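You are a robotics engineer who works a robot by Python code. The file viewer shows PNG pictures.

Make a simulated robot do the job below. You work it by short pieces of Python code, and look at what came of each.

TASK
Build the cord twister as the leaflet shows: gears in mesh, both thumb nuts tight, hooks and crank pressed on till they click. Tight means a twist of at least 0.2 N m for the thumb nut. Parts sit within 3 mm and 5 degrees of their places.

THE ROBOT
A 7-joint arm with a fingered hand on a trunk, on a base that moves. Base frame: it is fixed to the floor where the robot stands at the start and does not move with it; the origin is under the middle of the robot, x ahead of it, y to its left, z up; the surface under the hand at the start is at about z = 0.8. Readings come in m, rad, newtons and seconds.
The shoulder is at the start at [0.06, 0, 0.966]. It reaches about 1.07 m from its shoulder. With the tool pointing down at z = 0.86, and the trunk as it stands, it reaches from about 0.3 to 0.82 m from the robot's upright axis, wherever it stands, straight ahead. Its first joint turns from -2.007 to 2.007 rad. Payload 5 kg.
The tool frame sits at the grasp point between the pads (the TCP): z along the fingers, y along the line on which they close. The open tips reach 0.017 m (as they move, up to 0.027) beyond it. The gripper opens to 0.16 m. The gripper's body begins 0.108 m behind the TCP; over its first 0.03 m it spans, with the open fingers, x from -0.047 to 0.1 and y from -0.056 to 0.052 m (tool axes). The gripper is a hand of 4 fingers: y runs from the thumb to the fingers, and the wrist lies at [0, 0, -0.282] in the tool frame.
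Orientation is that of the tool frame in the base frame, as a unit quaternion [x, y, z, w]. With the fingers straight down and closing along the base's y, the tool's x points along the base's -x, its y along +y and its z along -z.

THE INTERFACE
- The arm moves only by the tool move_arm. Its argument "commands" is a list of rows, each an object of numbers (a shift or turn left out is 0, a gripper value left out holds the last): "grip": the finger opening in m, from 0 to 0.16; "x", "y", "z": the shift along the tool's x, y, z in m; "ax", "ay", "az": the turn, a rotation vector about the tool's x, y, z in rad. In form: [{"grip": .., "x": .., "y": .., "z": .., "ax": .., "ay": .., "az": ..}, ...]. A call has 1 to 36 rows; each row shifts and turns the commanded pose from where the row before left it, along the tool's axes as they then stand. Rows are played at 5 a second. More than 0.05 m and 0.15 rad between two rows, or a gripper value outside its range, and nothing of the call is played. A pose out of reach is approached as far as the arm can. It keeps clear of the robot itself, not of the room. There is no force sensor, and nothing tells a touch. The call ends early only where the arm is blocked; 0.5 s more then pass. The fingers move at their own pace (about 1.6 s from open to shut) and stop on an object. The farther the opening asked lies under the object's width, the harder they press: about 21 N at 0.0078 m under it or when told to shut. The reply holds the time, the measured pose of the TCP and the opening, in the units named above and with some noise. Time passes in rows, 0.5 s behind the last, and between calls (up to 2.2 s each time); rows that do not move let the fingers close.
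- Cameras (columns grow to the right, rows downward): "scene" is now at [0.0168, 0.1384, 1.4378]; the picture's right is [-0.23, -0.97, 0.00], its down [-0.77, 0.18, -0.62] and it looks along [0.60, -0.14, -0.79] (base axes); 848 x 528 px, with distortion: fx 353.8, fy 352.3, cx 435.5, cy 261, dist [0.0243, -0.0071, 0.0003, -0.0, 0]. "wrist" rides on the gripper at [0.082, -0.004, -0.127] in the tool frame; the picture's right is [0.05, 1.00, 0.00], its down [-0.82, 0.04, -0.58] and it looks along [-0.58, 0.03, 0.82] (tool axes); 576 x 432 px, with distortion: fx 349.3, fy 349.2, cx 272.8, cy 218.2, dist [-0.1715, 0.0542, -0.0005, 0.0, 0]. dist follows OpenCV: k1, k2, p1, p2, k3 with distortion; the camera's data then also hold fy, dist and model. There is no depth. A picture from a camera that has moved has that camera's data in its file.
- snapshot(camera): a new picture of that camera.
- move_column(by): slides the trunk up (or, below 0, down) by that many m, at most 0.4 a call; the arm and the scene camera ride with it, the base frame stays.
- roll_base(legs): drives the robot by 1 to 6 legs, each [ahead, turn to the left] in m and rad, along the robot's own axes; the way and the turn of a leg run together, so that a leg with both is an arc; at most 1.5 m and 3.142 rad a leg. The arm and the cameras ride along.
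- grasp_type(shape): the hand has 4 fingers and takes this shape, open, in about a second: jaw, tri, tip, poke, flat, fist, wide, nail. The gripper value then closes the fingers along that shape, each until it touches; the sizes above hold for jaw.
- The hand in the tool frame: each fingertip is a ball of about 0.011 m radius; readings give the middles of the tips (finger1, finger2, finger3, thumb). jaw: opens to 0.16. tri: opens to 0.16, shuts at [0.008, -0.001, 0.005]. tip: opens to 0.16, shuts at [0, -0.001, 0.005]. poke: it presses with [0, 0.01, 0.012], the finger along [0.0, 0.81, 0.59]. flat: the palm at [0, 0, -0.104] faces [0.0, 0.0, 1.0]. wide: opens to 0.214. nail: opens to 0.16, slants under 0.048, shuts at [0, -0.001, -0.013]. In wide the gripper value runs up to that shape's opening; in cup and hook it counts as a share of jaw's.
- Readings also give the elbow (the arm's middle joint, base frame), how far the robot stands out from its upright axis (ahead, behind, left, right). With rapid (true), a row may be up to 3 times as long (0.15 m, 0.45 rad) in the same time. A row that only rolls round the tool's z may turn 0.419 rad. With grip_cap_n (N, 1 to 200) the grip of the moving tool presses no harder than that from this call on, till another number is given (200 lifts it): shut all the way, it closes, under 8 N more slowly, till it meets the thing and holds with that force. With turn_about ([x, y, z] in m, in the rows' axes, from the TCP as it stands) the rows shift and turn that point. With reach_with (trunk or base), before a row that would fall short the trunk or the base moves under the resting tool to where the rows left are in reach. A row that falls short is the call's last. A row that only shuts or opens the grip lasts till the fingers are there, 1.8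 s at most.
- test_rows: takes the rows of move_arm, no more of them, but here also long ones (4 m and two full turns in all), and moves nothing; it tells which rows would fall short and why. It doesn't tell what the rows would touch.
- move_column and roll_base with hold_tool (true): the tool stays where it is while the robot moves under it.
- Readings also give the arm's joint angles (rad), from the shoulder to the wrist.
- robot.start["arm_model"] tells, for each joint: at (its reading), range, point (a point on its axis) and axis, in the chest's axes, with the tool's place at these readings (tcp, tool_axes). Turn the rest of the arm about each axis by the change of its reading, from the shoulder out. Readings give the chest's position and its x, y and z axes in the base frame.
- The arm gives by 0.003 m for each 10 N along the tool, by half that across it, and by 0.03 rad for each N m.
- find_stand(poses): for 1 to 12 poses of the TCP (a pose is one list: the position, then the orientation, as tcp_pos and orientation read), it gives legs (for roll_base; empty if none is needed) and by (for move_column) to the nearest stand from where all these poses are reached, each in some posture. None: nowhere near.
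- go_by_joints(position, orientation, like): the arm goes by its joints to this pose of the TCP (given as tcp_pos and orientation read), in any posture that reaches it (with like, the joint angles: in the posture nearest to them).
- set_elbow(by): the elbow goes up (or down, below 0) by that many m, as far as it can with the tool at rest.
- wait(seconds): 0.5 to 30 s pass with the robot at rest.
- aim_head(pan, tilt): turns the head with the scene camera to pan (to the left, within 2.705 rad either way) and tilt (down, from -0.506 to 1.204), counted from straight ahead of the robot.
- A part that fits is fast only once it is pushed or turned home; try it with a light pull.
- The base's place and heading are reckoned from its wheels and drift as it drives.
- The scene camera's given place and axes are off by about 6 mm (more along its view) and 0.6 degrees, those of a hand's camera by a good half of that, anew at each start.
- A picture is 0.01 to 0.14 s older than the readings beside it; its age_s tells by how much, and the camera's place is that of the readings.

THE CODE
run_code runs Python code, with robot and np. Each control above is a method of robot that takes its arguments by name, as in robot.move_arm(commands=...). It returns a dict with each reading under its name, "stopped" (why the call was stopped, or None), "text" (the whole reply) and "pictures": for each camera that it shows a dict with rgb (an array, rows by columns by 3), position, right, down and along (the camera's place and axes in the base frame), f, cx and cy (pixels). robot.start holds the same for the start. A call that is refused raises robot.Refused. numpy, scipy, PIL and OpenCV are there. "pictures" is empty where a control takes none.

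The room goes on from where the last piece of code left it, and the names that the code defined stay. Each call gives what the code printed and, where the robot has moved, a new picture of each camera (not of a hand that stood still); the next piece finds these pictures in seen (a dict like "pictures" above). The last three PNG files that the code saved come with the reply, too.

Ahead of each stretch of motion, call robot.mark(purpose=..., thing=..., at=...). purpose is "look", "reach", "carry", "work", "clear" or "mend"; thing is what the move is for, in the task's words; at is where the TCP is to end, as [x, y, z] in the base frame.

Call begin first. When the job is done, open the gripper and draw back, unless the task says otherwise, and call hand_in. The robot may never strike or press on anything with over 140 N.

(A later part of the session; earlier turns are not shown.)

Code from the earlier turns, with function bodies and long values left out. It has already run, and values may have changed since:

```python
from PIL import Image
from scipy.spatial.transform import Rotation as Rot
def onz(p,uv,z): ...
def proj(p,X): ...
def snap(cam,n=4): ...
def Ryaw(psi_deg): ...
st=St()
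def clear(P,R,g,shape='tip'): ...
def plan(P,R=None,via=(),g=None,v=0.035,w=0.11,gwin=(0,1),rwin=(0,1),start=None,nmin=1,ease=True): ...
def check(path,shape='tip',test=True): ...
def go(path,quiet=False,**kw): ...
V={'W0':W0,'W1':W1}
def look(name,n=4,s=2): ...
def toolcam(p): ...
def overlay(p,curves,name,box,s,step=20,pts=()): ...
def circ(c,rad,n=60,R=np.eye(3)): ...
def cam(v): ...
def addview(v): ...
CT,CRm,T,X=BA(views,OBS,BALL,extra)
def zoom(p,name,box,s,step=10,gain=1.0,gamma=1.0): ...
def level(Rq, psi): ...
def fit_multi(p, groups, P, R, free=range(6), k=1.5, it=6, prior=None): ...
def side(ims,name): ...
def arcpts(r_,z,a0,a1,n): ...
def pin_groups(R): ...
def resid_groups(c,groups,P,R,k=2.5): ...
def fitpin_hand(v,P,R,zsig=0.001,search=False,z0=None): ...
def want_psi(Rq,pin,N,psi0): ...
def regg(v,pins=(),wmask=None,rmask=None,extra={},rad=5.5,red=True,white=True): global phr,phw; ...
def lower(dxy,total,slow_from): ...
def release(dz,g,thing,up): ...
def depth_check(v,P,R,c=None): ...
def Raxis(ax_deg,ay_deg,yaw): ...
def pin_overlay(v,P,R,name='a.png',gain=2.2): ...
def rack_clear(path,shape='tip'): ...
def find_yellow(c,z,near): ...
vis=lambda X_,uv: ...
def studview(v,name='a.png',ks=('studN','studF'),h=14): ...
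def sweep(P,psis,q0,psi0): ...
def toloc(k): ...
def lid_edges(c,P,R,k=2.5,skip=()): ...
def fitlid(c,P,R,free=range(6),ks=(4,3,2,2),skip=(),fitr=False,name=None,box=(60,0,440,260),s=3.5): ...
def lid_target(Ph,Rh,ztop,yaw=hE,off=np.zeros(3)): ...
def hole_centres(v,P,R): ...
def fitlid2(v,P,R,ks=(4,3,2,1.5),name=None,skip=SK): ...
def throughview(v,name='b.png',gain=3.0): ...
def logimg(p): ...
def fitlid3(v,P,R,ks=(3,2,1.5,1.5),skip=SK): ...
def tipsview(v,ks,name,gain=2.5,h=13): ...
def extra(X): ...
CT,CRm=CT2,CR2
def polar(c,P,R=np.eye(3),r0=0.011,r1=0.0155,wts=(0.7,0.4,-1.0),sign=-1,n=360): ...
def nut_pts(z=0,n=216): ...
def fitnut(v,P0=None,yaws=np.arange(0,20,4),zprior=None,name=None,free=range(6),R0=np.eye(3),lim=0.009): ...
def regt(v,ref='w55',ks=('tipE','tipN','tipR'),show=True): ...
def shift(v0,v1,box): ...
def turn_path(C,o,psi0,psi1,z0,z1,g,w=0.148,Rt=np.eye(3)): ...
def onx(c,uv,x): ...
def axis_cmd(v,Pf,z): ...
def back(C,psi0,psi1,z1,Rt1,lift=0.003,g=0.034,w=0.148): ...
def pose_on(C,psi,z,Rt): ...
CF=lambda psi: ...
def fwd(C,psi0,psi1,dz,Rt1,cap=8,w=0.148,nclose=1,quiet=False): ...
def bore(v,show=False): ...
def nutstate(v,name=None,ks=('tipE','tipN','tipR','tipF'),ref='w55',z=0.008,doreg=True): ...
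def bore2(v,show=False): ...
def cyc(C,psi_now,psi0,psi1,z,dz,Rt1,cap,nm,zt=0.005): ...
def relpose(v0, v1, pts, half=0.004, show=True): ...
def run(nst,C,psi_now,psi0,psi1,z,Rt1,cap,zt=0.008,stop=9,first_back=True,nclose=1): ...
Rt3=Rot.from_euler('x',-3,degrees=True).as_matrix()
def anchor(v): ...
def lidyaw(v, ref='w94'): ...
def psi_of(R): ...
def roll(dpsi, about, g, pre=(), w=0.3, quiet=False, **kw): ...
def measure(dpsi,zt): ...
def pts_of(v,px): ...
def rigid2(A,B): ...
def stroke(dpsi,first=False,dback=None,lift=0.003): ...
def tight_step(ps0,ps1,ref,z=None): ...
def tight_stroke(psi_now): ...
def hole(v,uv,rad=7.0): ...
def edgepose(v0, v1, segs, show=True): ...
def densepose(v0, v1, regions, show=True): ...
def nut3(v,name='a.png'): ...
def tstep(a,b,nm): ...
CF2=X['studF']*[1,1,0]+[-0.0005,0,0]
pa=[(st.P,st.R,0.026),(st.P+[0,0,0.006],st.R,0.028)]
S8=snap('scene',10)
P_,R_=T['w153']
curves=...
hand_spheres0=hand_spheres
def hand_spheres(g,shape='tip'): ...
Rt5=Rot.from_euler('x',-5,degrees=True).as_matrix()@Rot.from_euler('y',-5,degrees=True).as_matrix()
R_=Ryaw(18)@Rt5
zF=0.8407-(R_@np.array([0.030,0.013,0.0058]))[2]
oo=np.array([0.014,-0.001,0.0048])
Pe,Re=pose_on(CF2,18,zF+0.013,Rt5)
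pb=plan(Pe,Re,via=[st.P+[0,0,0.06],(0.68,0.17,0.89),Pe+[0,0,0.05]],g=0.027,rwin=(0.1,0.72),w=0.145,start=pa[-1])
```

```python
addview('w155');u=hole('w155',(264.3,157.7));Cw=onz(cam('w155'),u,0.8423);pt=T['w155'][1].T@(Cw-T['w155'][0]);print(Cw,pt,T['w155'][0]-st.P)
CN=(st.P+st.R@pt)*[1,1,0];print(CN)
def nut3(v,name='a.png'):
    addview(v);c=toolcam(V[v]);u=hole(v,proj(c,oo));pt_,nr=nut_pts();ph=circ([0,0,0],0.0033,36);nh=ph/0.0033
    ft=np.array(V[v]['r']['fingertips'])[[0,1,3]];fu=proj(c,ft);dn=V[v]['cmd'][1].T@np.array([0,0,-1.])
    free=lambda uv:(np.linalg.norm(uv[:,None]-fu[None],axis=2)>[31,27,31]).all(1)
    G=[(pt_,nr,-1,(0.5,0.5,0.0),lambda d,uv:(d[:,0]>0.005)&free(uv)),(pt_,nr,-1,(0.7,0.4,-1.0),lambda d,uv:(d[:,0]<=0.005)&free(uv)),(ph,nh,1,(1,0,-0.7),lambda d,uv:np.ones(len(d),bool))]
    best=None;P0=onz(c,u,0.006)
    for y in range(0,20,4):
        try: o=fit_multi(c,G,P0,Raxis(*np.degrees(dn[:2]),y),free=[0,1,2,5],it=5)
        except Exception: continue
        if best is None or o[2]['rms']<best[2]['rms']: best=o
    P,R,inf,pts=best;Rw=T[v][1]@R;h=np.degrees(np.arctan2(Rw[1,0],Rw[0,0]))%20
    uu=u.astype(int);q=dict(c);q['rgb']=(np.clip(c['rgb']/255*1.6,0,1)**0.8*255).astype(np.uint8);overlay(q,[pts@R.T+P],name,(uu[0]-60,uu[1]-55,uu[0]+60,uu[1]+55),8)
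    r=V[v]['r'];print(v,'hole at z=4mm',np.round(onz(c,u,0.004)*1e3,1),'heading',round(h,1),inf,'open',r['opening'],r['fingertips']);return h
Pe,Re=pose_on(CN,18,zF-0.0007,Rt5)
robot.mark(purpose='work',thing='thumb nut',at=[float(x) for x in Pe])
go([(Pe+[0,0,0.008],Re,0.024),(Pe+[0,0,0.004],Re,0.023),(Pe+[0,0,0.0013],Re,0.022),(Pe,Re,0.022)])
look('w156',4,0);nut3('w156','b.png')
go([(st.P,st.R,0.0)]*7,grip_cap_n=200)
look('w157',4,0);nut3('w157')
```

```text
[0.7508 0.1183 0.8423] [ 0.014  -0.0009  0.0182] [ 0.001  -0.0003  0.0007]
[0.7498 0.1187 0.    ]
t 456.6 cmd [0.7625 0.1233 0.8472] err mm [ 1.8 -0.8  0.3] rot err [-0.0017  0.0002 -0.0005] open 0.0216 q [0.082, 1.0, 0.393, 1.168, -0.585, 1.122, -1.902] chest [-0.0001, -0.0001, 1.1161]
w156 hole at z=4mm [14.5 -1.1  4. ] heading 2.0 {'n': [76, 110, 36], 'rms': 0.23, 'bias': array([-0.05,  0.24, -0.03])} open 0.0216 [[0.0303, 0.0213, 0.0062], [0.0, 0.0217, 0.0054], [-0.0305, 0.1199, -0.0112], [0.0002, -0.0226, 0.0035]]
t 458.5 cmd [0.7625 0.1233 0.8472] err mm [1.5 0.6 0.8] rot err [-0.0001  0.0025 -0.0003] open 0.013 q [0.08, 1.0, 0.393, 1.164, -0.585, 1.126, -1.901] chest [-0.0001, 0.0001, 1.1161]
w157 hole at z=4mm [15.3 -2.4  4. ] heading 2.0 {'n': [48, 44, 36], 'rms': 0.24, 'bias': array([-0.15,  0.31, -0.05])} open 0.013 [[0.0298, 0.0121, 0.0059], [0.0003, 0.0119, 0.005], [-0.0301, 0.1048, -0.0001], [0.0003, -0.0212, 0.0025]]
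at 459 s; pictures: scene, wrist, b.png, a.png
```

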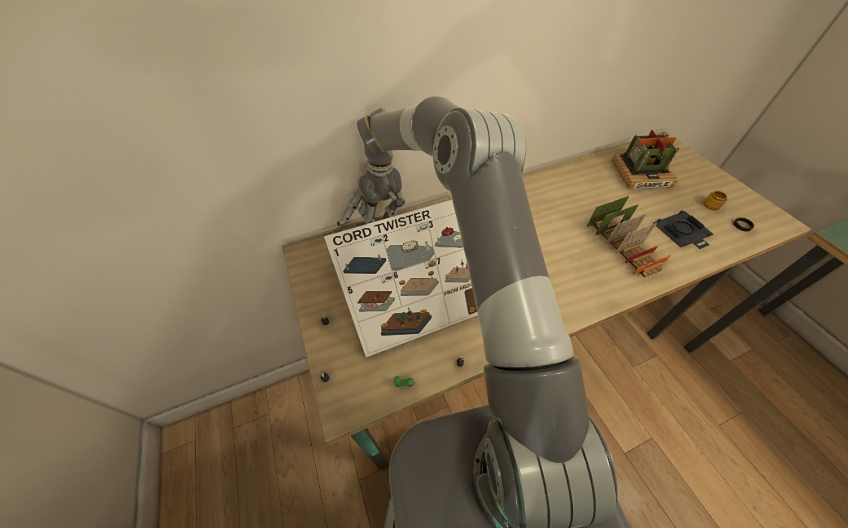

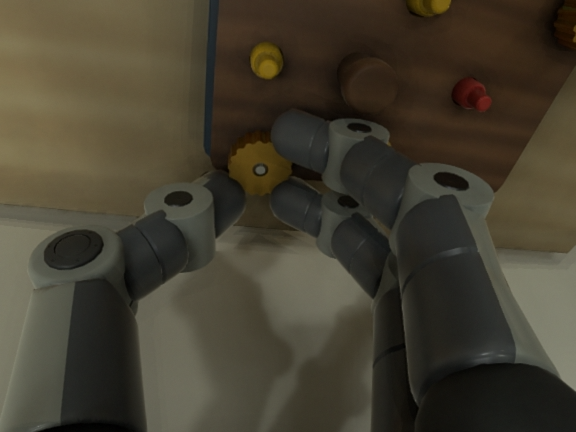

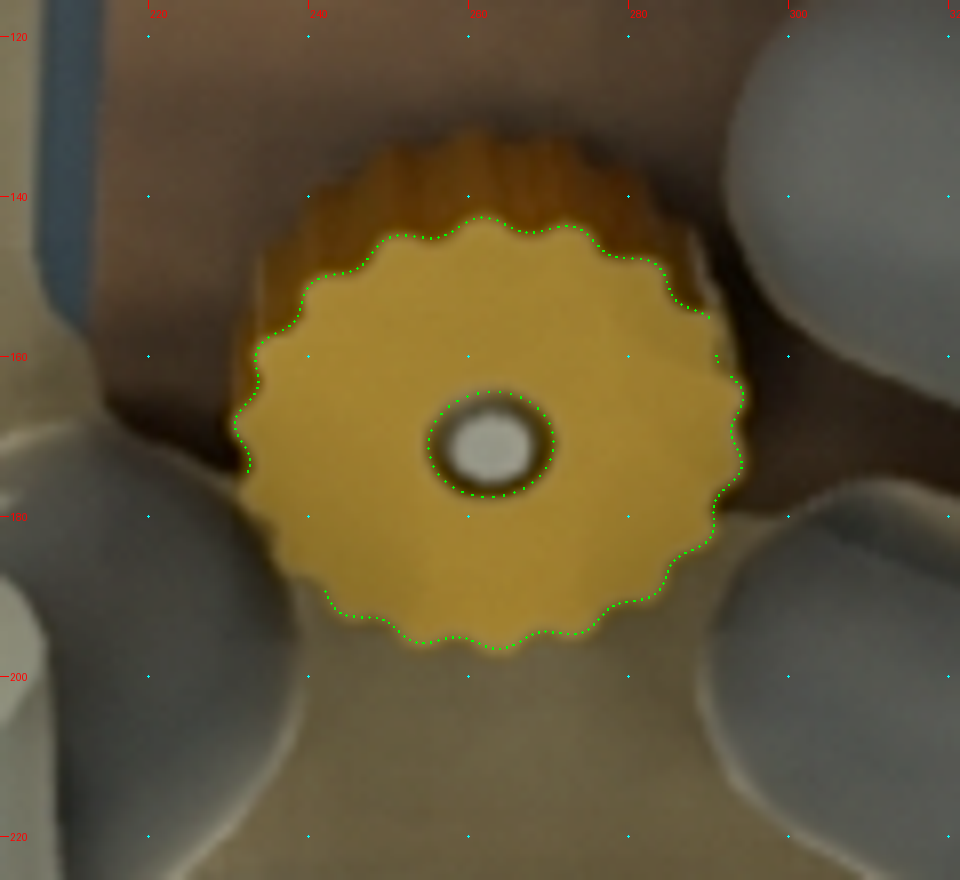

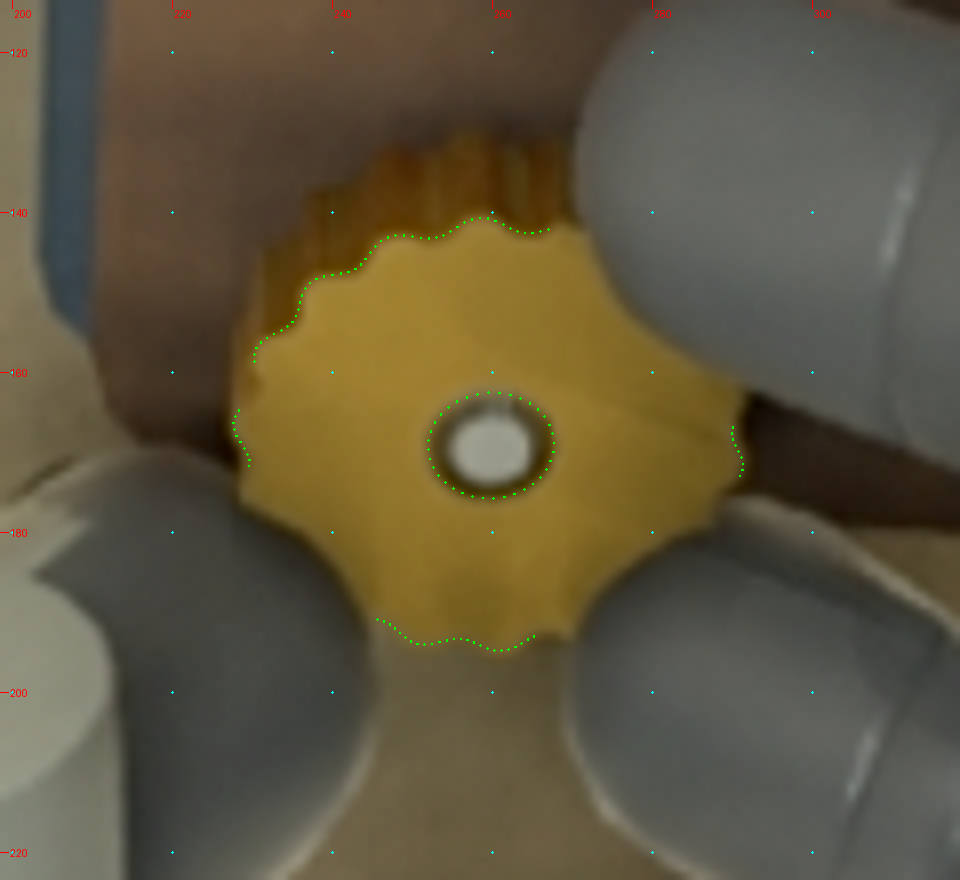

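```python
import inspect
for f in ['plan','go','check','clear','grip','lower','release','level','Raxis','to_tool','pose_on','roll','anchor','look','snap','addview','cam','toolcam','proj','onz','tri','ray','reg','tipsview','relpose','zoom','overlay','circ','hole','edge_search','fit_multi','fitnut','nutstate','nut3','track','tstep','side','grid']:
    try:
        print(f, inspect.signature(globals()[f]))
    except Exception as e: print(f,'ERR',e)
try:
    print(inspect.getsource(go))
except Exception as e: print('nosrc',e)
print(st.P, st.g, psi_of(st.R), CN, oo)
print(st.r.keys())
```

```text
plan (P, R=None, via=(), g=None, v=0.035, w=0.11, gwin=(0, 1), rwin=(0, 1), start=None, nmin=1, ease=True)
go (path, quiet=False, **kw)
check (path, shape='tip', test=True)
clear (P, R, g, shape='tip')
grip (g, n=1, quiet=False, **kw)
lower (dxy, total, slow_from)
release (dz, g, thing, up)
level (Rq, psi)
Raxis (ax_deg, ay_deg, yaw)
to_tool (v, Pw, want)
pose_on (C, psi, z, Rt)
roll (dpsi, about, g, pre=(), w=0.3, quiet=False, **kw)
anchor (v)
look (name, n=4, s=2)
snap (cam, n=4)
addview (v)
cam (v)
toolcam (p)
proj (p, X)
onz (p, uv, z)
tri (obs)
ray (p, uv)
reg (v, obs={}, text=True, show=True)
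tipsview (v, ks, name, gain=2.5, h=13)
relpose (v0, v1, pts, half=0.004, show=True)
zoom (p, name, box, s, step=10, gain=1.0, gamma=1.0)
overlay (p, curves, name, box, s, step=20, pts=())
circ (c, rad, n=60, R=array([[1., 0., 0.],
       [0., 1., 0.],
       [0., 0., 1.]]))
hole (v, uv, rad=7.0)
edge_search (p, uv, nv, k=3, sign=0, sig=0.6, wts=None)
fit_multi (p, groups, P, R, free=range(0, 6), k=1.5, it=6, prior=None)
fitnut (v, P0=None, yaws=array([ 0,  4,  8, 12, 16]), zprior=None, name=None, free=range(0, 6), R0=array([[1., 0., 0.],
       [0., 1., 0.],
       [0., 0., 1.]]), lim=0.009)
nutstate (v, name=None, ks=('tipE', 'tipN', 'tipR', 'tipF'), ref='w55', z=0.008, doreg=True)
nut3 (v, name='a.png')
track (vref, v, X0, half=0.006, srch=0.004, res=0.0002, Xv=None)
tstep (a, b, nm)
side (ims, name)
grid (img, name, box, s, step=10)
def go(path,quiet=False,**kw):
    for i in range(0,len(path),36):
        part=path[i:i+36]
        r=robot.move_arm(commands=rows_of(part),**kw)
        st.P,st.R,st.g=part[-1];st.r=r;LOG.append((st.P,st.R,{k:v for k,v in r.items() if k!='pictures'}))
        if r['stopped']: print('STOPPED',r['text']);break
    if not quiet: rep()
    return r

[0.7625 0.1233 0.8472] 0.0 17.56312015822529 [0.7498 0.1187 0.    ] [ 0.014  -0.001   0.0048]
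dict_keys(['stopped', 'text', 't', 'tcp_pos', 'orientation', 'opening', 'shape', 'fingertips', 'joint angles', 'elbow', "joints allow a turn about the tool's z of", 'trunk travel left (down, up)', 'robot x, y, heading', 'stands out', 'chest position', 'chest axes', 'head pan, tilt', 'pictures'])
at 459 s; pictures: none, as the robot has not moved
```

```python
oo=np.array([0.0148,-0.002,0.0045]);CN=st.P+st.R@oo;print(CN)
psi0=18.0
print(np.round(pose_on(CN,psi0,st.P[2],Rt5)[0]-st.P,5),np.round(Rot.from_matrix(pose_on(CN,psi0,st.P[2],Rt5)[1]@st.R.T).as_rotvec(),4))
path=[(*pose_on(CN,psi0-8*i/3,st.P[2],Rt5),0.0) for i in (1,2,3)]
check(path,'tip',False)
robot.mark(purpose='work',thing='thumb nut',at=[float(x) for x in path[-1][0]])
go(path);look('w158',4,2);nut3('w158')
```

```text
[0.7493 0.1175 0.8413]
[0. 0. 0.] [0. 0. 0.]
rows 3 min clear leaf,wall,arm,-ikerr [ 0.1317  0.0119  0.0949 -0.    ] q end [ 0.07  0.99  0.36  1.19 -0.56  1.08 -1.75] q7 range [-1.85 -1.75]
t 459.6 cmd [0.7632 0.1214 0.8472] err mm [3.1 1.3 3. ] rot err [ 0.0039 -0.0067  0.0057] open 0.0099 q [0.07, 0.983, 0.368, 1.185, -0.559, 1.089, -1.766] chest [0.0, 0.0, 1.1162]
w158 hole at z=4mm [17.7 -2.1  4. ] heading 0.1 {'n': [40, 27, 36], 'rms': 0.32, 'bias': array([0.05, 0.37, 0.02])} open 0.0099 [[0.0294, 0.0101, 0.0062], [-0.0001, 0.0074, 0.0042], [-0.0301, 0.1048, -0.0001], [-0.0001, -0.0122, -0.0001]]
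at 460 s; pictures: scene, wrist, w158.png, a.png
```

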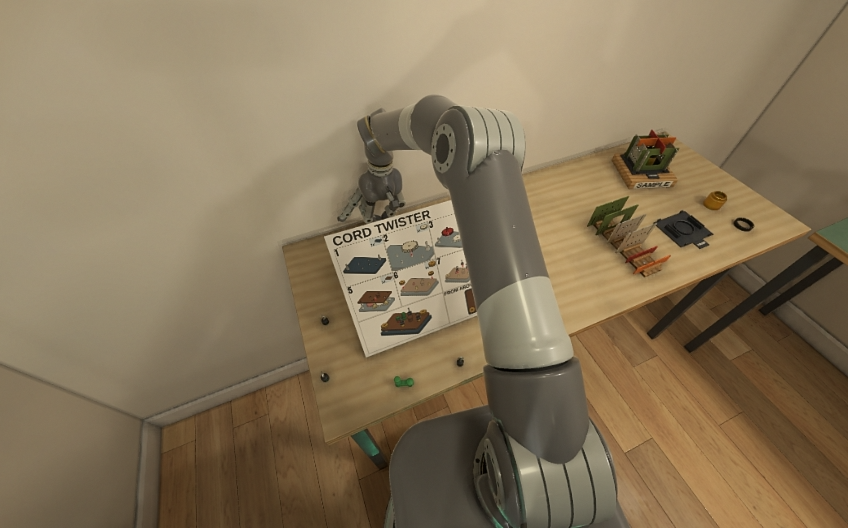

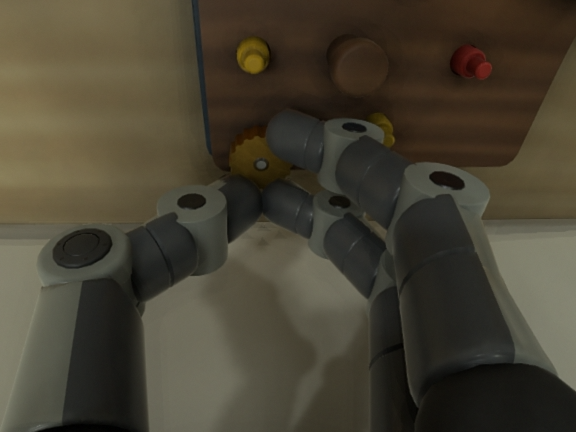

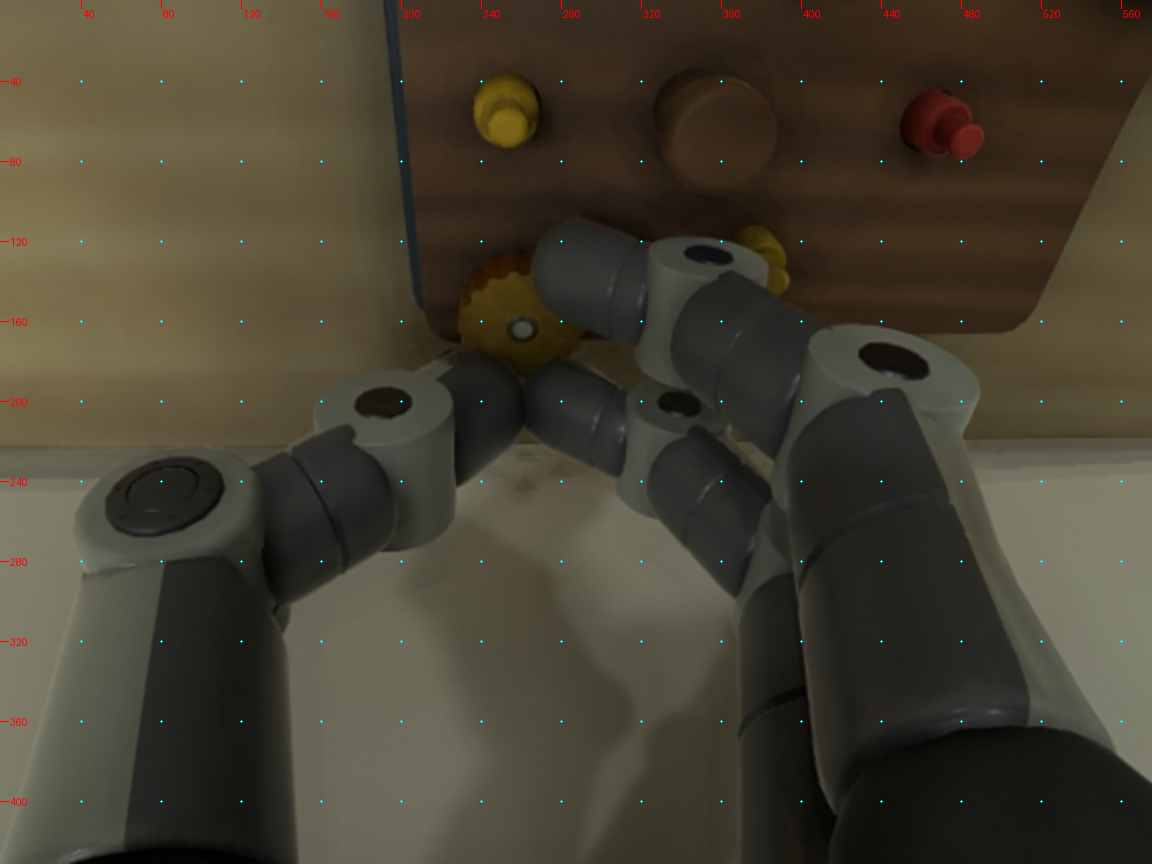

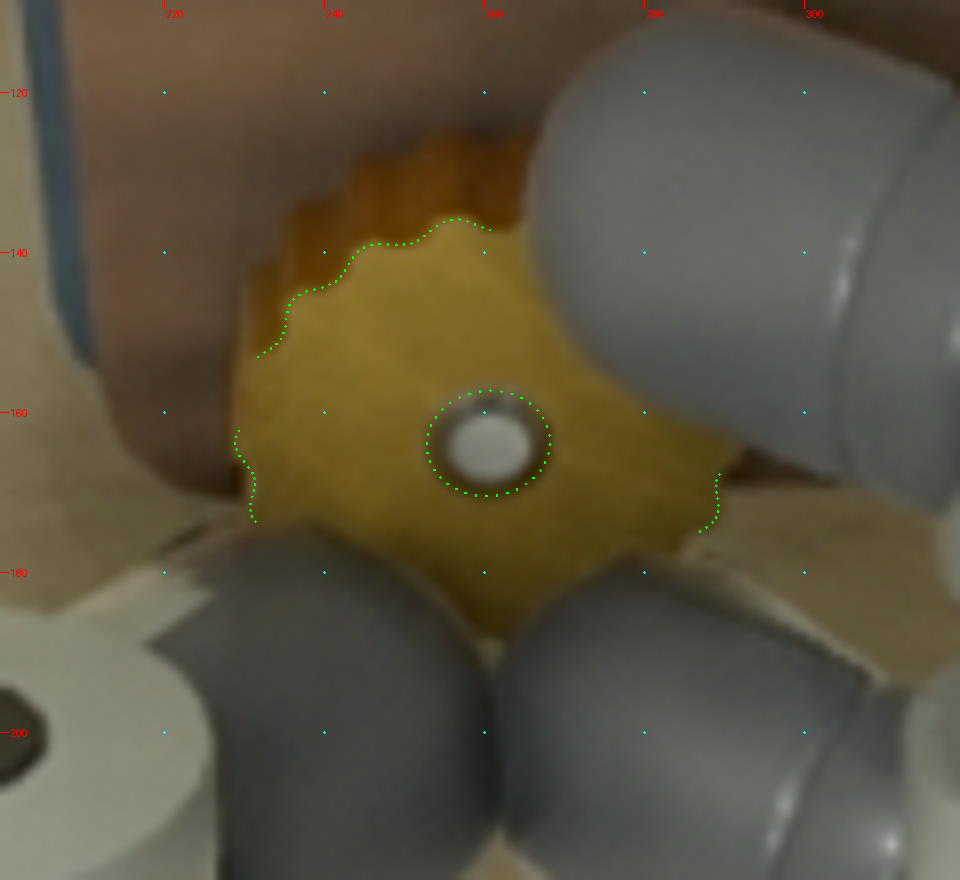

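```python
names=sorted([k for k in V if k.startswith('w') and k[1:].isdigit() and int(k[1:])>=128],key=lambda s:int(s[1:]))
for k in names:
    r=V[k]['r'];P,R=V[k]['cmd'];Rm=Rot.from_quat(r['orientation']).as_matrix()
    print(k,r['t'],r['shape'],np.round(P,4),'psi',round(psi_of(R),1),'zaxis',np.round(R.T@[0,0,-1],3),'err',np.round((np.array(r['tcp_pos'])-P)*1e3,1),'rot',np.round(Rot.from_matrix(Rm@R.T).as_rotvec(),4),'open',r['opening'])
```

```text
w128 406.6 tip [0.6442 0.2186 0.8462] psi -54.0 zaxis [ 0.    -0.052  0.999] err [ 0.4 -0.3  1.9] rot [-0.0007  0.      0.0035] open 0.0217
w129 407.5 tip [0.6443 0.2185 0.8462] psi -66.0 zaxis [ 0.    -0.052  0.999] err [ 0.4 -0.4  1.9] rot [ 0.0026  0.0037 -0.0012] open 0.0217
w130 408.4 tip [0.6443 0.2183 0.8462] psi -78.0 zaxis [ 0.    -0.052  0.999] err [ 0.3 -0.3  2. ] rot [-0.0008 -0.0032 -0.0025] open 0.0213
w131 409.3 tip [0.6443 0.2182 0.8462] psi -90.0 zaxis [ 0.    -0.052  0.999] err [ 0.3 -0.3  0.3] rot [ 0.0001  0.0015 -0.0057] open 0.0214
w132 414.6 tip [0.6441 0.2187 0.8462] psi -42.0 zaxis [ 0.    -0.052  0.999] err [1.2 0.  0.2] rot [-0.0024  0.0017  0.0003] open 0.0217
w133 415.4 tip [0.6442 0.2186 0.8462] psi -54.0 zaxis [ 0.    -0.052  0.999] err [1.  0.  0.1] rot [-0.0024 -0.0034 -0.0028] open 0.0217
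w134 416.1 tip [0.6443 0.2185 0.8462] psi -66.0 zaxis [ 0.    -0.052  0.999] err [0.9 0.  0.1] rot [0.0031 0.001  0.0015] open 0.0217
w135 416.8 tip [0.6443 0.2183 0.8462] psi -78.0 zaxis [ 0.    -0.052  0.999] err [0.8 0.2 0.2] rot [ 0.0019 -0.0029  0.0003] open 0.0217
w136 417.5 tip [0.6443 0.2182 0.8462] psi -90.0 zaxis [ 0.    -0.052  0.999] err [0.8 0.3 0.1] rot [0.0028 0.0015 0.0029] open 0.0217
w137 423.7 tip [0.6441 0.2187 0.8461] psi -42.0 zaxis [ 0.    -0.052  0.999] err [ 0.9 -0.3  2. ] rot [-0.0006  0.0009  0.0066] open 0.0236
w138 424.5 tip [0.6442 0.2186 0.8461] psi -48.0 zaxis [ 0.    -0.052  0.999] err [ 0.4 -0.   1.9] rot [-0.0038  0.0009  0.0008] open 0.0234
w139 425.2 tip [0.6442 0.2186 0.8461] psi -54.0 zaxis [ 0.    -0.052  0.999] err [-0.3  1.   0.7] rot [0.002  0.0009 0.0018] open 0.023
w140 427.4 tip [0.6442 0.2186 0.8461] psi -54.0 zaxis [ 0.    -0.052  0.999] err [ 0.9 -1.1  0.4] rot [0.002  0.0009 0.0018] open 0.0354
w141 428.2 tip [0.6432 0.2196 0.8459] psi -64.5 zaxis [ 0.    -0.052  0.999] err [ 1.7 -0.2  0.5] rot [ 0.0031  0.0053 -0.0085] open 0.0324
w142 430.1 tip [0.6432 0.2196 0.8459] psi -64.5 zaxis [ 0.    -0.052  0.999] err [ 0.5 -0.7  0.2] rot [ 0.0008  0.0018 -0.0014] open 0.0222
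w143 430.9 tip [0.6432 0.2195 0.8459] psi -72.5 zaxis [ 0.    -0.052  0.999] err [ 0.6 -0.8  0.1] rot [0.0014 0.0024 0.0072] open 0.0222
w144 432.4 tip [0.6432 0.2195 0.8459] psi -72.5 zaxis [ 0.    -0.052  0.999] err [ 0.5 -0.8  0.1] rot [0.0015 0.0025 0.0028] open 0.0222
w145 433.1 tip [0.6433 0.2194 0.8459] psi -81.0 zaxis [ 0.    -0.052  0.999] err [ 0.5 -0.8  0.1] rot [-0.0002  0.0027  0.0058] open 0.0216
w146 434.3 tip [0.6413 0.2191 0.8459] psi -80.0 zaxis [ 0.    -0.052  0.999] err [ 2.2 -0.5 -1.5] rot [-0.0002 -0.003   0.004 ] open 0.0213
w147 435.4 tip [0.6413 0.2193 0.8459] psi -90.0 zaxis [ 0.    -0.052  0.999] err [ 2.1  0.2 -0.1] rot [ 0.0055 -0.0042  0.0072] open 0.0212
w148 438.6 tri [0.6433 0.2193 0.8829] psi -86.0 zaxis [ 0.    -0.052  0.999] err [0.3 0.3 0.7] rot [ 0.0055 -0.0026 -0.006 ] open 0.1597
w149 442.7 tri [0.6498 0.2075 0.858 ] psi -62.0 zaxis [ 0.    -0.052  0.999] err [ 1.1 -0.8  1. ] rot [ 0.0005 -0.0014 -0.0029] open 0.0296
w150 444.0 tri [0.6498 0.2068 0.8458] psi -62.0 zaxis [ 0.    -0.052  0.999] err [1.7 0.5 1.4] rot [ 0.0012 -0.0042 -0.0029] open 0.0229
w151 445.9 tri [0.6498 0.2068 0.8458] psi -62.0 zaxis [ 0.    -0.052  0.999] err [ 1.8 -0.   1.4] rot [-0.0001  0.0014 -0.0073] open 0.0106
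w152 447.3 tri [0.648  0.2059 0.8458] psi -70.0 zaxis [ 0.    -0.052  0.999] err [ 2.1 -1.4  0.6] rot [-0.0036  0.      0.0035] open 0.0104
w153 448.2 tri [0.6461 0.2053 0.8458] psi -78.0 zaxis [ 0.    -0.052  0.999] err [ 1.7 -1.1  0. ] rot [-0.0021 -0.0076  0.0102] open 0.0103
w154 449.8 tri [0.6461 0.2053 0.8518] psi -78.0 zaxis [ 0.    -0.052  0.999] err [0.9 1.5 0.1] rot [-0.0037 -0.0035  0.0002] open 0.0291
w155 455.3 tri [0.7618 0.1218 0.8609] psi 17.6 zaxis [ 0.087 -0.087  0.992] err [ 1.5 -0.3  0.9] rot [-0.0037 -0.0001 -0.0006] open 0.026
w156 456.6 tri [0.7625 0.1233 0.8472] psi 17.6 zaxis [ 0.087 -0.087  0.992] err [ 1.8 -0.8  0.3] rot [-0.0017  0.0002 -0.0005] open 0.0216
w157 458.5 tri [0.7625 0.1233 0.8472] psi 17.6 zaxis [ 0.087 -0.087  0.992] err [1.5 0.6 0.8] rot [-0.0001  0.0025 -0.0003] open 0.013
w158 459.6 tri [0.7632 0.1214 0.8472] psi 9.6 zaxis [ 0.087 -0.087  0.992] err [3.1 1.3 3. ] rot [ 0.0039 -0.0067  0.0057] open 0.0099
at 460 s; pictures: none, as the robot has not moved
```

```python
ims=[]
for k in ['w151','w153','w156','w157','w158']:
    c=toolcam(V[k]);q=dict(c);q['rgb']=(np.clip(c['rgb']/255*1.6,0,1)**0.8*255).astype(np.uint8)
    ft=np.array(V[k]['r']['fingertips'])[[0,1,3]]
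    overlay(q,[circ(f,0.0103,30,CRm) for f in ft],'tmp.png',(190,95,340,245),3);ims.append(Image.open('tmp.png').copy());print(k,V[k]['r']['fingertips'],V[k]['r']['tcp_pos'])
import os;os.remove('tmp.png')
for k in ['w147','w149','w150','w151','w152','w153','w154','w155','w156','w157']:
    try: nut3(k,'tmp.png')
    except Exception as e: print(k,e)
os.remove('tmp.png')
side(ims[:2],'a.png');side(ims[2:],'b.png')
```

```text
w151 [[0.0304, 0.0128, 0.0056], [0.0003, 0.0155, 0.0061], [-0.0293, 0.1037, -0.0004], [-0.0001, -0.019, 0.0035]] [0.6516, 0.2068, 0.8472]
w153 [[0.0304, 0.0128, 0.0056], [0.0002, 0.0147, 0.0057], [-0.0302, 0.0949, 0.0052], [0.0006, -0.0168, 0.0031]] [0.6478, 0.2042, 0.8458]
w156 [[0.0303, 0.0213, 0.0062], [0.0, 0.0217, 0.0054], [-0.0305, 0.1199, -0.0112], [0.0002, -0.0226, 0.0035]] [0.7643, 0.1225, 0.8475]
w157 [[0.0298, 0.0121, 0.0059], [0.0003, 0.0119, 0.005], [-0.0301, 0.1048, -0.0001], [0.0003, -0.0212, 0.0025]] [0.764, 0.1239, 0.848]
w158 [[0.0294, 0.0101, 0.0062], [-0.0001, 0.0074, 0.0042], [-0.0301, 0.1048, -0.0001], [-0.0001, -0.0122, -0.0001]] [0.7663, 0.1227, 0.8502]
w147 hole at z=4mm [17.5 -0.8  4. ] heading 15.4 {'n': [13, 17, 16], 'rms': 0.55, 'bias': array([0.31, 0.23, 0.17])} open 0.0212 [[0.0302, 0.0948, 0.0049], [-0.0006, 0.0209, 0.0059], [-0.0297, 0.0947, 0.0044], [0.0003, -0.0226, 0.0041]]
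w149 hole at z=4mm [18.9 -1.8  4. ] heading 12.6 {'n': [81, 133, 36], 'rms': 0.2, 'bias': array([ 0.1 ,  0.23, -0.02])} open 0.0296 [[0.0301, 0.0232, 0.0061], [0.0003, 0.0227, 0.0066], [-0.031, 0.1186, -0.0096], [-0.0002, -0.0266, 0.0034]]
w150 hole at z=4mm [14.  -0.8  4. ] heading 12.7 {'n': [65, 77, 36], 'rms': 0.22, 'bias': array([-0.17,  0.26, -0.08])} open 0.0229 [[0.0295, 0.0189, 0.0051], [0.0, 0.0186, 0.0063], [-0.0296, 0.1212, -0.012], [0.0001, -0.022, 0.0031]]
w151 hole at z=4mm [14.5 -0.7  4. ] heading 12.9 {'n': [44, 43, 36], 'rms': 0.21, 'bias': array([ 0.  ,  0.41, -0.03])} open 0.0106 [[0.0304, 0.0128, 0.0056], [0.0003, 0.0155, 0.0061], [-0.0293, 0.1037, -0.0004], [-0.0001, -0.019, 0.0035]]
w152 hole at z=4mm [14.9 -0.6  4. ] heading 12.4 {'n': [45, 30, 36], 'rms': 0.2, 'bias': array([-0.05,  0.32, -0.04])} open 0.0104 [[0.0304, 0.0128, 0.0056], [0.0002, 0.0147, 0.0057], [-0.0302, 0.0949, 0.0052], [0.0006, -0.0168, 0.0031]]
w153 hole at z=4mm [15.4 -0.9  4. ] heading 11.0 {'n': [44, 35, 36], 'rms': 0.27, 'bias': array([-0.44,  0.31, -0.16])} open 0.0103 [[0.0304, 0.0128, 0.0056], [0.0002, 0.0147, 0.0057], [-0.0302, 0.0949, 0.0052], [0.0006, -0.0168, 0.0031]]
w154 hole at z=4mm [16.4 -0.8  4. ] heading 11.9 {'n': [81, 135, 36], 'rms': 0.16, 'bias': array([ 0.13,  0.27, -0.03])} open 0.0291 [[0.0298, 0.024, 0.005], [-0.0001, 0.025, 0.0062], [-0.0305, 0.1256, -0.0147], [0.0001, -0.0268, 0.005]]
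w155 OpenCV(4.12.0) /io/opencv/modules/imgproc/src/shapedescr.cpp:361: error: (-201:Incorrect size of input array) There should be at least 5 points to fit the ellipse in function 'fitEllipseNoDirect'

w156 hole at z=4mm [14.5 -1.1  4. ] heading 1.9 {'n': [76, 110, 36], 'rms': 0.23, 'bias': array([-0.04,  0.24, -0.03])} open 0.0216 [[0.0303, 0.0213, 0.0062], [0.0, 0.0217, 0.0054], [-0.0305, 0.1199, -0.0112], [0.0002, -0.0226, 0.0035]]
w157 hole at z=4mm [15.3 -2.4  4. ] heading 1.9 {'n': [48, 44, 36], 'rms': 0.24, 'bias': array([-0.15,  0.31, -0.04])} open 0.013 [[0.0298, 0.0121, 0.0059], [0.0003, 0.0119, 0.005], [-0.0301, 0.1048, -0.0001], [0.0003, -0.0212, 0.0025]]
at 460 s; pictures: a.png, b.png
```

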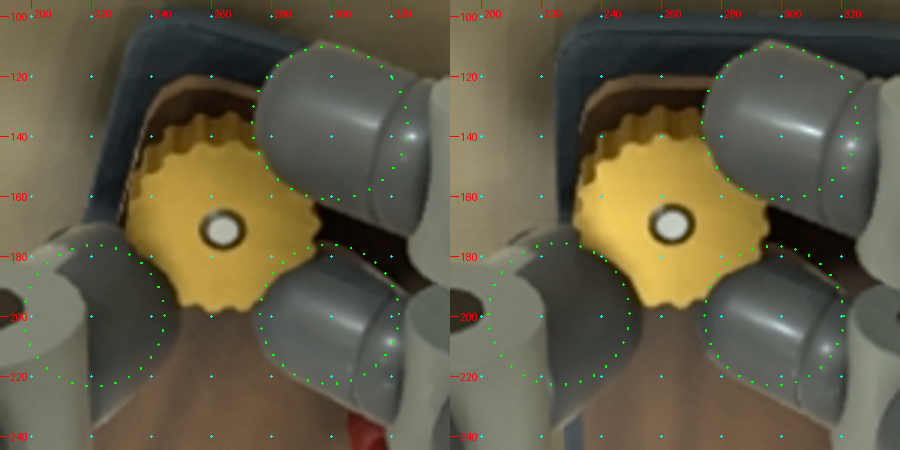

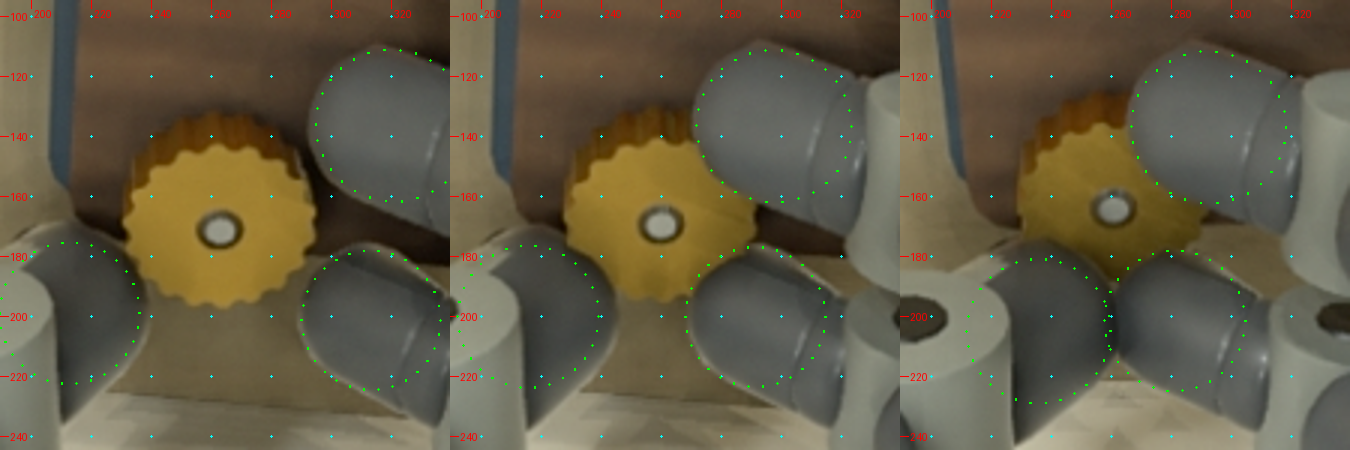

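```python
P156,R156=V['w156']['cmd'];CN=P156+R156@np.array([0.0145,-0.0011,0.004]);print(CN,P156)
oo=np.array([0.0138,-0.0005,0.004])
for b in (1,2,3,4):
    Rt=Ryaw(0).T@level(Raxis(b,-6,0),0)
    print(b,np.round((Ryaw(30)@Rt).T@[0,0,-1],3),[(ps,round(clear(*pose_on(CN,ps,0.846,Rt),0.02)[1]*1e3,1)) for ps in (20,28,36,44,52,60)])
```

```text
[0.7493 0.1183 0.8419] [0.7625 0.1233 0.8472]
1 [ 0.017 -0.105  0.994] [(20, np.float64(0.8)), (28, np.float64(0.9)), (36, np.float64(2.3)), (44, np.float64(1.0)), (52, np.float64(-1.5)), (60, np.float64(-3.5))]
2 [ 0.035 -0.105  0.994] [(20, np.float64(3.5)), (28, np.float64(3.5)), (36, np.float64(4.7)), (44, np.float64(5.1)), (52, np.float64(2.2)), (60, np.float64(-0.3))]
3 [ 0.052 -0.105  0.993] [(20, np.float64(6.2)), (28, np.float64(6.1)), (36, np.float64(7.2)), (44, np.float64(9.3)), (52, np.float64(5.9)), (60, np.float64(2.9))]
4 [ 0.07  -0.105  0.992] [(20, np.float64(8.9)), (28, np.float64(8.7)), (36, np.float64(9.6)), (44, np.float64(11.8)), (52, np.float64(9.7)), (60, np.float64(6.2))]
at 460 s; pictures: none, as the robot has not moved
```

```python
Rt6=Ryaw(0).T@level(Raxis(4,-5,0),0)
oo=np.array([0.0137,-0.0006,0.004])
p1=(st.P,st.R,0.027)
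path=[p1,(*pose_on(CN,14,0.8472,Rt6),0.027),(*pose_on(CN,18,0.8464,Rt6),0.027),(*pose_on(CN,20,0.8454,Rt6),0.027)]
check(path,'tip',False)
robot.mark(purpose='mend',thing='thumb nut',at=[float(x) for x in path[-1][0]])
go(path[:1],grip_cap_n=200)
go(path[1:]);look('w159',4,0);nut3('w159')
```

```text
rows 4 min clear leaf,wall,arm,-ikerr [ 0.1317  0.0095  0.0942 -0.    ] q end [ 0.08  1.02  0.4   1.15 -0.6   1.15 -1.95] q7 range [-1.95 -1.75]
t 460.9 cmd [0.7632 0.1214 0.8472] err mm [0.3 0.5 1.1] rot err [0.0033 0.0034 0.0022] open 0.0275 q [0.07, 0.986, 0.367, 1.185, -0.557, 1.096, -1.765] chest [-0.0003, 0.0, 1.1161]
t 461.8 cmd [0.7618 0.1231 0.8454] err mm [1.6 0.7 3. ] rot err [ 0.0055  0.0028 -0.0024] open 0.027 q [0.08, 1.016, 0.4, 1.138, -0.595, 1.166, -1.958] chest [-0.0003, 0.0, 1.1161]
w159 hole at z=4mm [13.6 -2.   4. ] heading 0.8 {'n': [80, 131, 36], 'rms': 0.23, 'bias': array([ 0.16,  0.21, -0.01])} open 0.027 [[0.0302, 0.0243, 0.0064], [-0.0005, 0.0257, 0.0056], [-0.0306, 0.1238, -0.0131], [-0.0001, -0.0263, 0.0039]]
at 462 s; pictures: scene, wrist, a.png
```

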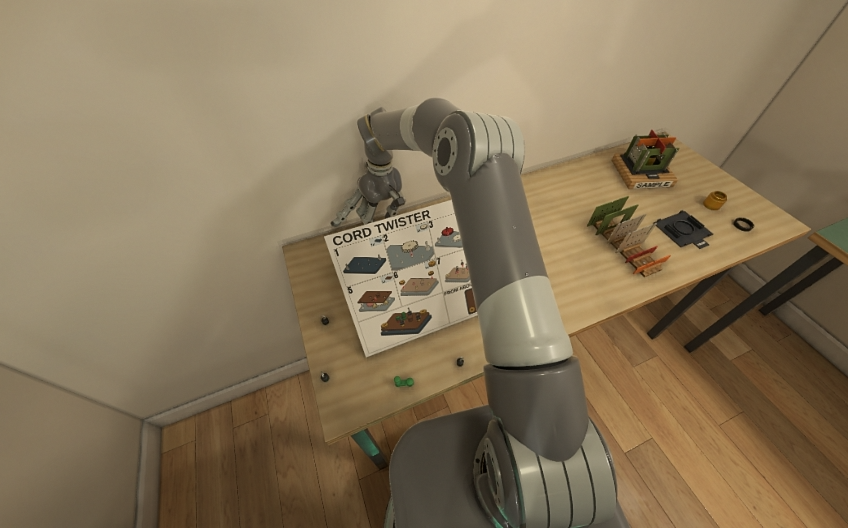

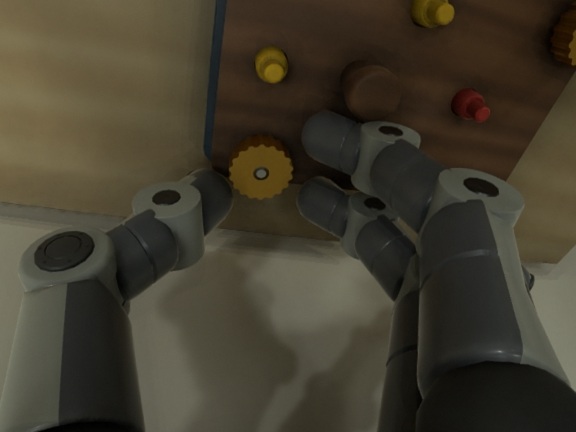

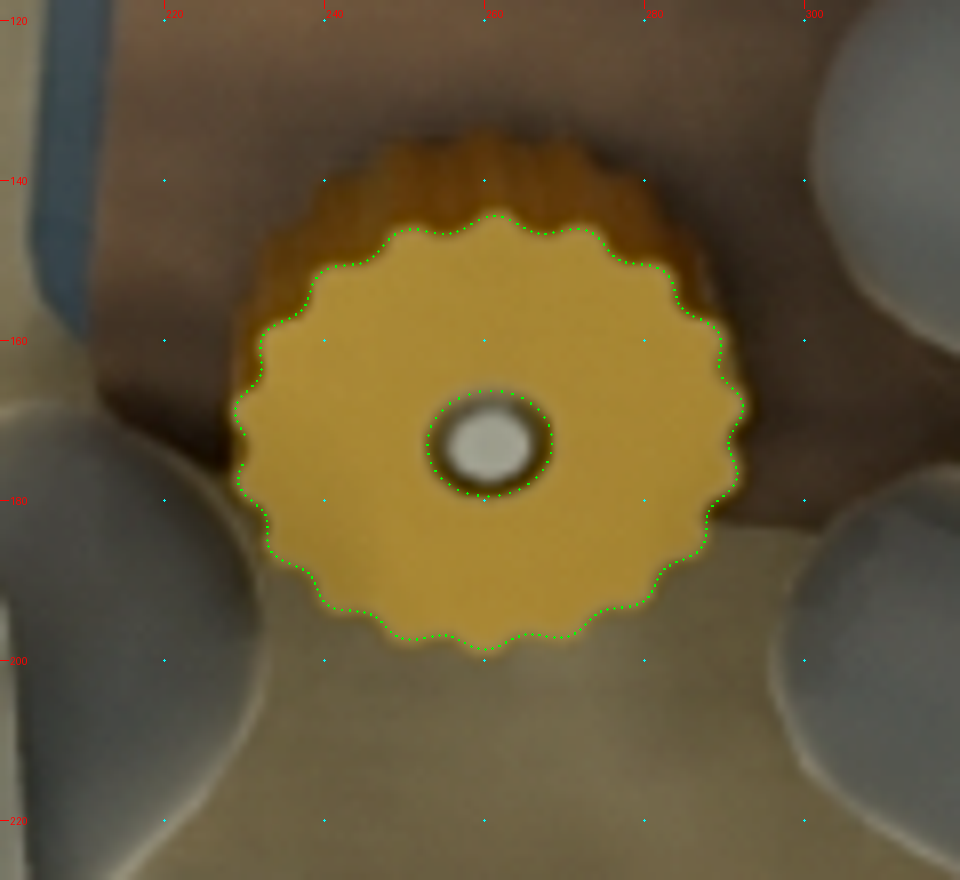

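```python
CN=CN+st.R@np.array([0,-0.0007,0]);
robot.mark(purpose='work',thing='thumb nut',at=[float(x) for x in pose_on(CN,8,0.8455,Rt6)[0]])
go([(*pose_on(CN,20,0.8455,Rt6),0.018),(*pose_on(CN,20,0.8455,Rt6),0.0)]);look('w160',4,0);nut3('w160')
```

```text
t 463.1 cmd [0.7621 0.1225 0.8455] err mm [ 2.9 -0.2  0.5] rot err [ 0.0022 -0.0018 -0.003 ] open 0.0168 q [0.079, 1.018, 0.396, 1.138, -0.597, 1.161, -1.953] chest [0.0, -0.0001, 1.1161]
w160 hole at z=4mm [13.9  0.4  4. ] heading 0.5 {'n': [44, 41, 36], 'rms': 0.22, 'bias': array([ 0.11,  0.29, -0.03])} open 0.0168 [[0.0296, 0.0138, 0.0037], [-0.0004, 0.0159, 0.0059], [-0.0298, 0.1021, 0.0016], [0.0001, -0.0178, 0.0031]]
at 463 s; pictures: scene, wrist, a.png
```

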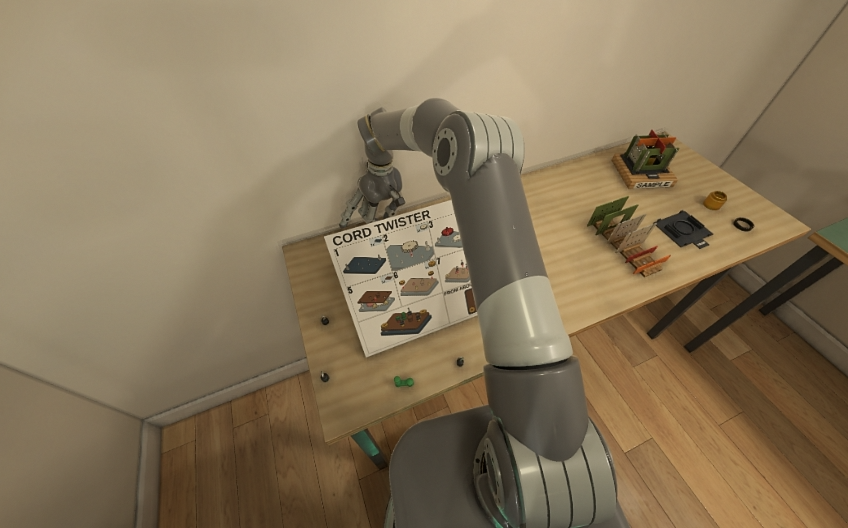

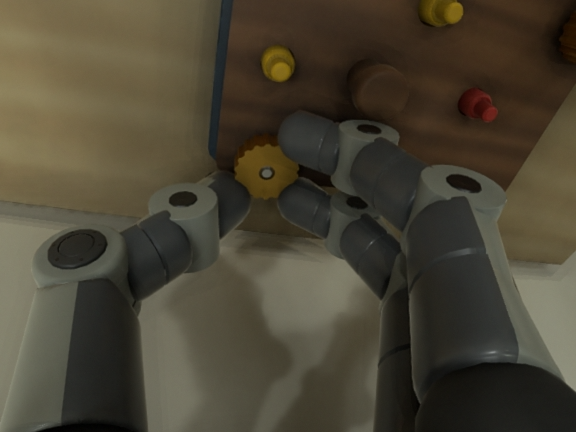

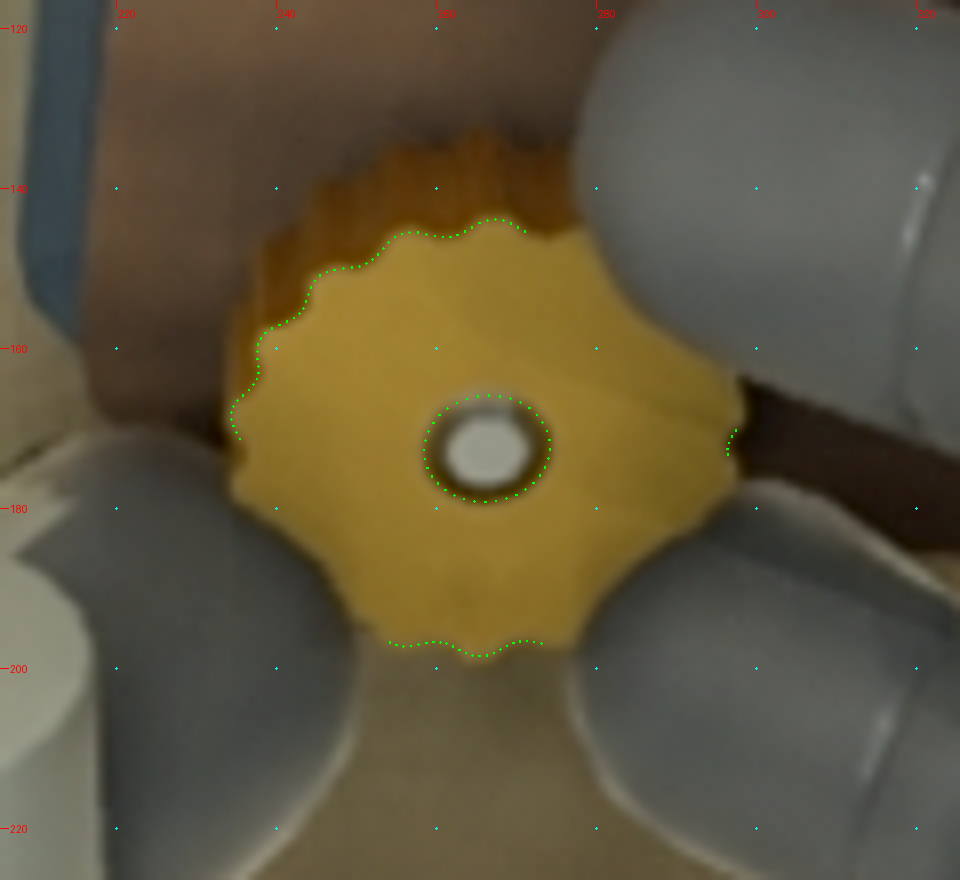

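```python
path=[(*pose_on(CN,20-14*i/5,0.8455,Rt6),0.0) for i in (1,2,3,4,5)]
check(path,'tip',False)
go(path);look('w161',4,0);nut3('w161')
PT=[(X[k],0.005) for k in ('tipE','tipN','tipR')]+[(np.array([0.7493,0.1183,0.8423]),0.005),(np.array([0.7014,0.1415,0.85]),0.008)]
for v in ('w159','w160','w161'): addview(v)
relpose('w159','w160',PT);relpose('w159','w161',PT)
for v in ('w159','w160','w161'): print(v,np.round(Rot.from_matrix(T[v][1]@V[v]['cmd'][1].T).as_rotvec(),4),np.round((T[v][0]-V[v]['cmd'][0])*1e3,1))
```

```text
rows 5 min clear leaf,wall,arm,-ikerr [ 0.1322  0.0096  0.0943 -0.    ] q end [ 0.06  0.99  0.35  1.18 -0.55  1.1  -1.7 ] q7 range [-1.9 -1.7]
t 464.6 cmd [0.7628 0.1193 0.8455] err mm [ 4.  -1.5  1.4] rot err [-0.0026 -0.007   0.0011] open 0.0085 q [0.058, 0.988, 0.346, 1.175, -0.552, 1.101, -1.705] chest [0.0001, -0.0002, 1.1161]
w161 hole at z=4mm [16.3  0.7  4. ] heading 16.9 {'n': [35, 17, 36], 'rms': 0.22, 'bias': array([ 0.1 ,  0.42, -0.05])} open 0.0085 [[0.0298, 0.0106, 0.0043], [-0.0001, 0.0096, 0.0037], [-0.0303, 0.0951, 0.005], [0.0003, -0.0081, 0.0003]]
w159 w160 3 moved mm [ 1.6  -1.75 -1.13] cmd [ 0.24 -0.65  0.1 ] turn [-0.0035 -0.0033  0.0006] res [ 0.   0.1  0.  -0.  -0.1 -0.1]
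w159 w161 2 moved mm [ 3.81 -5.72  0.47] cmd [ 1.02 -3.82  0.1 ] turn [-0.0079 -0.0093 -0.2362] res [-0.  0.  0. -0.]
w159 [ 0.005   0.0031 -0.0018] [0.7 1.1 2.5]
w160 [ 0.0015 -0.0002 -0.0012] [2.1 0.  1.2]
w161 [-0.0034 -0.0064  0.0064] [ 3.5 -0.8  2.8]
at 465 s; pictures: scene, wrist, a.png
```

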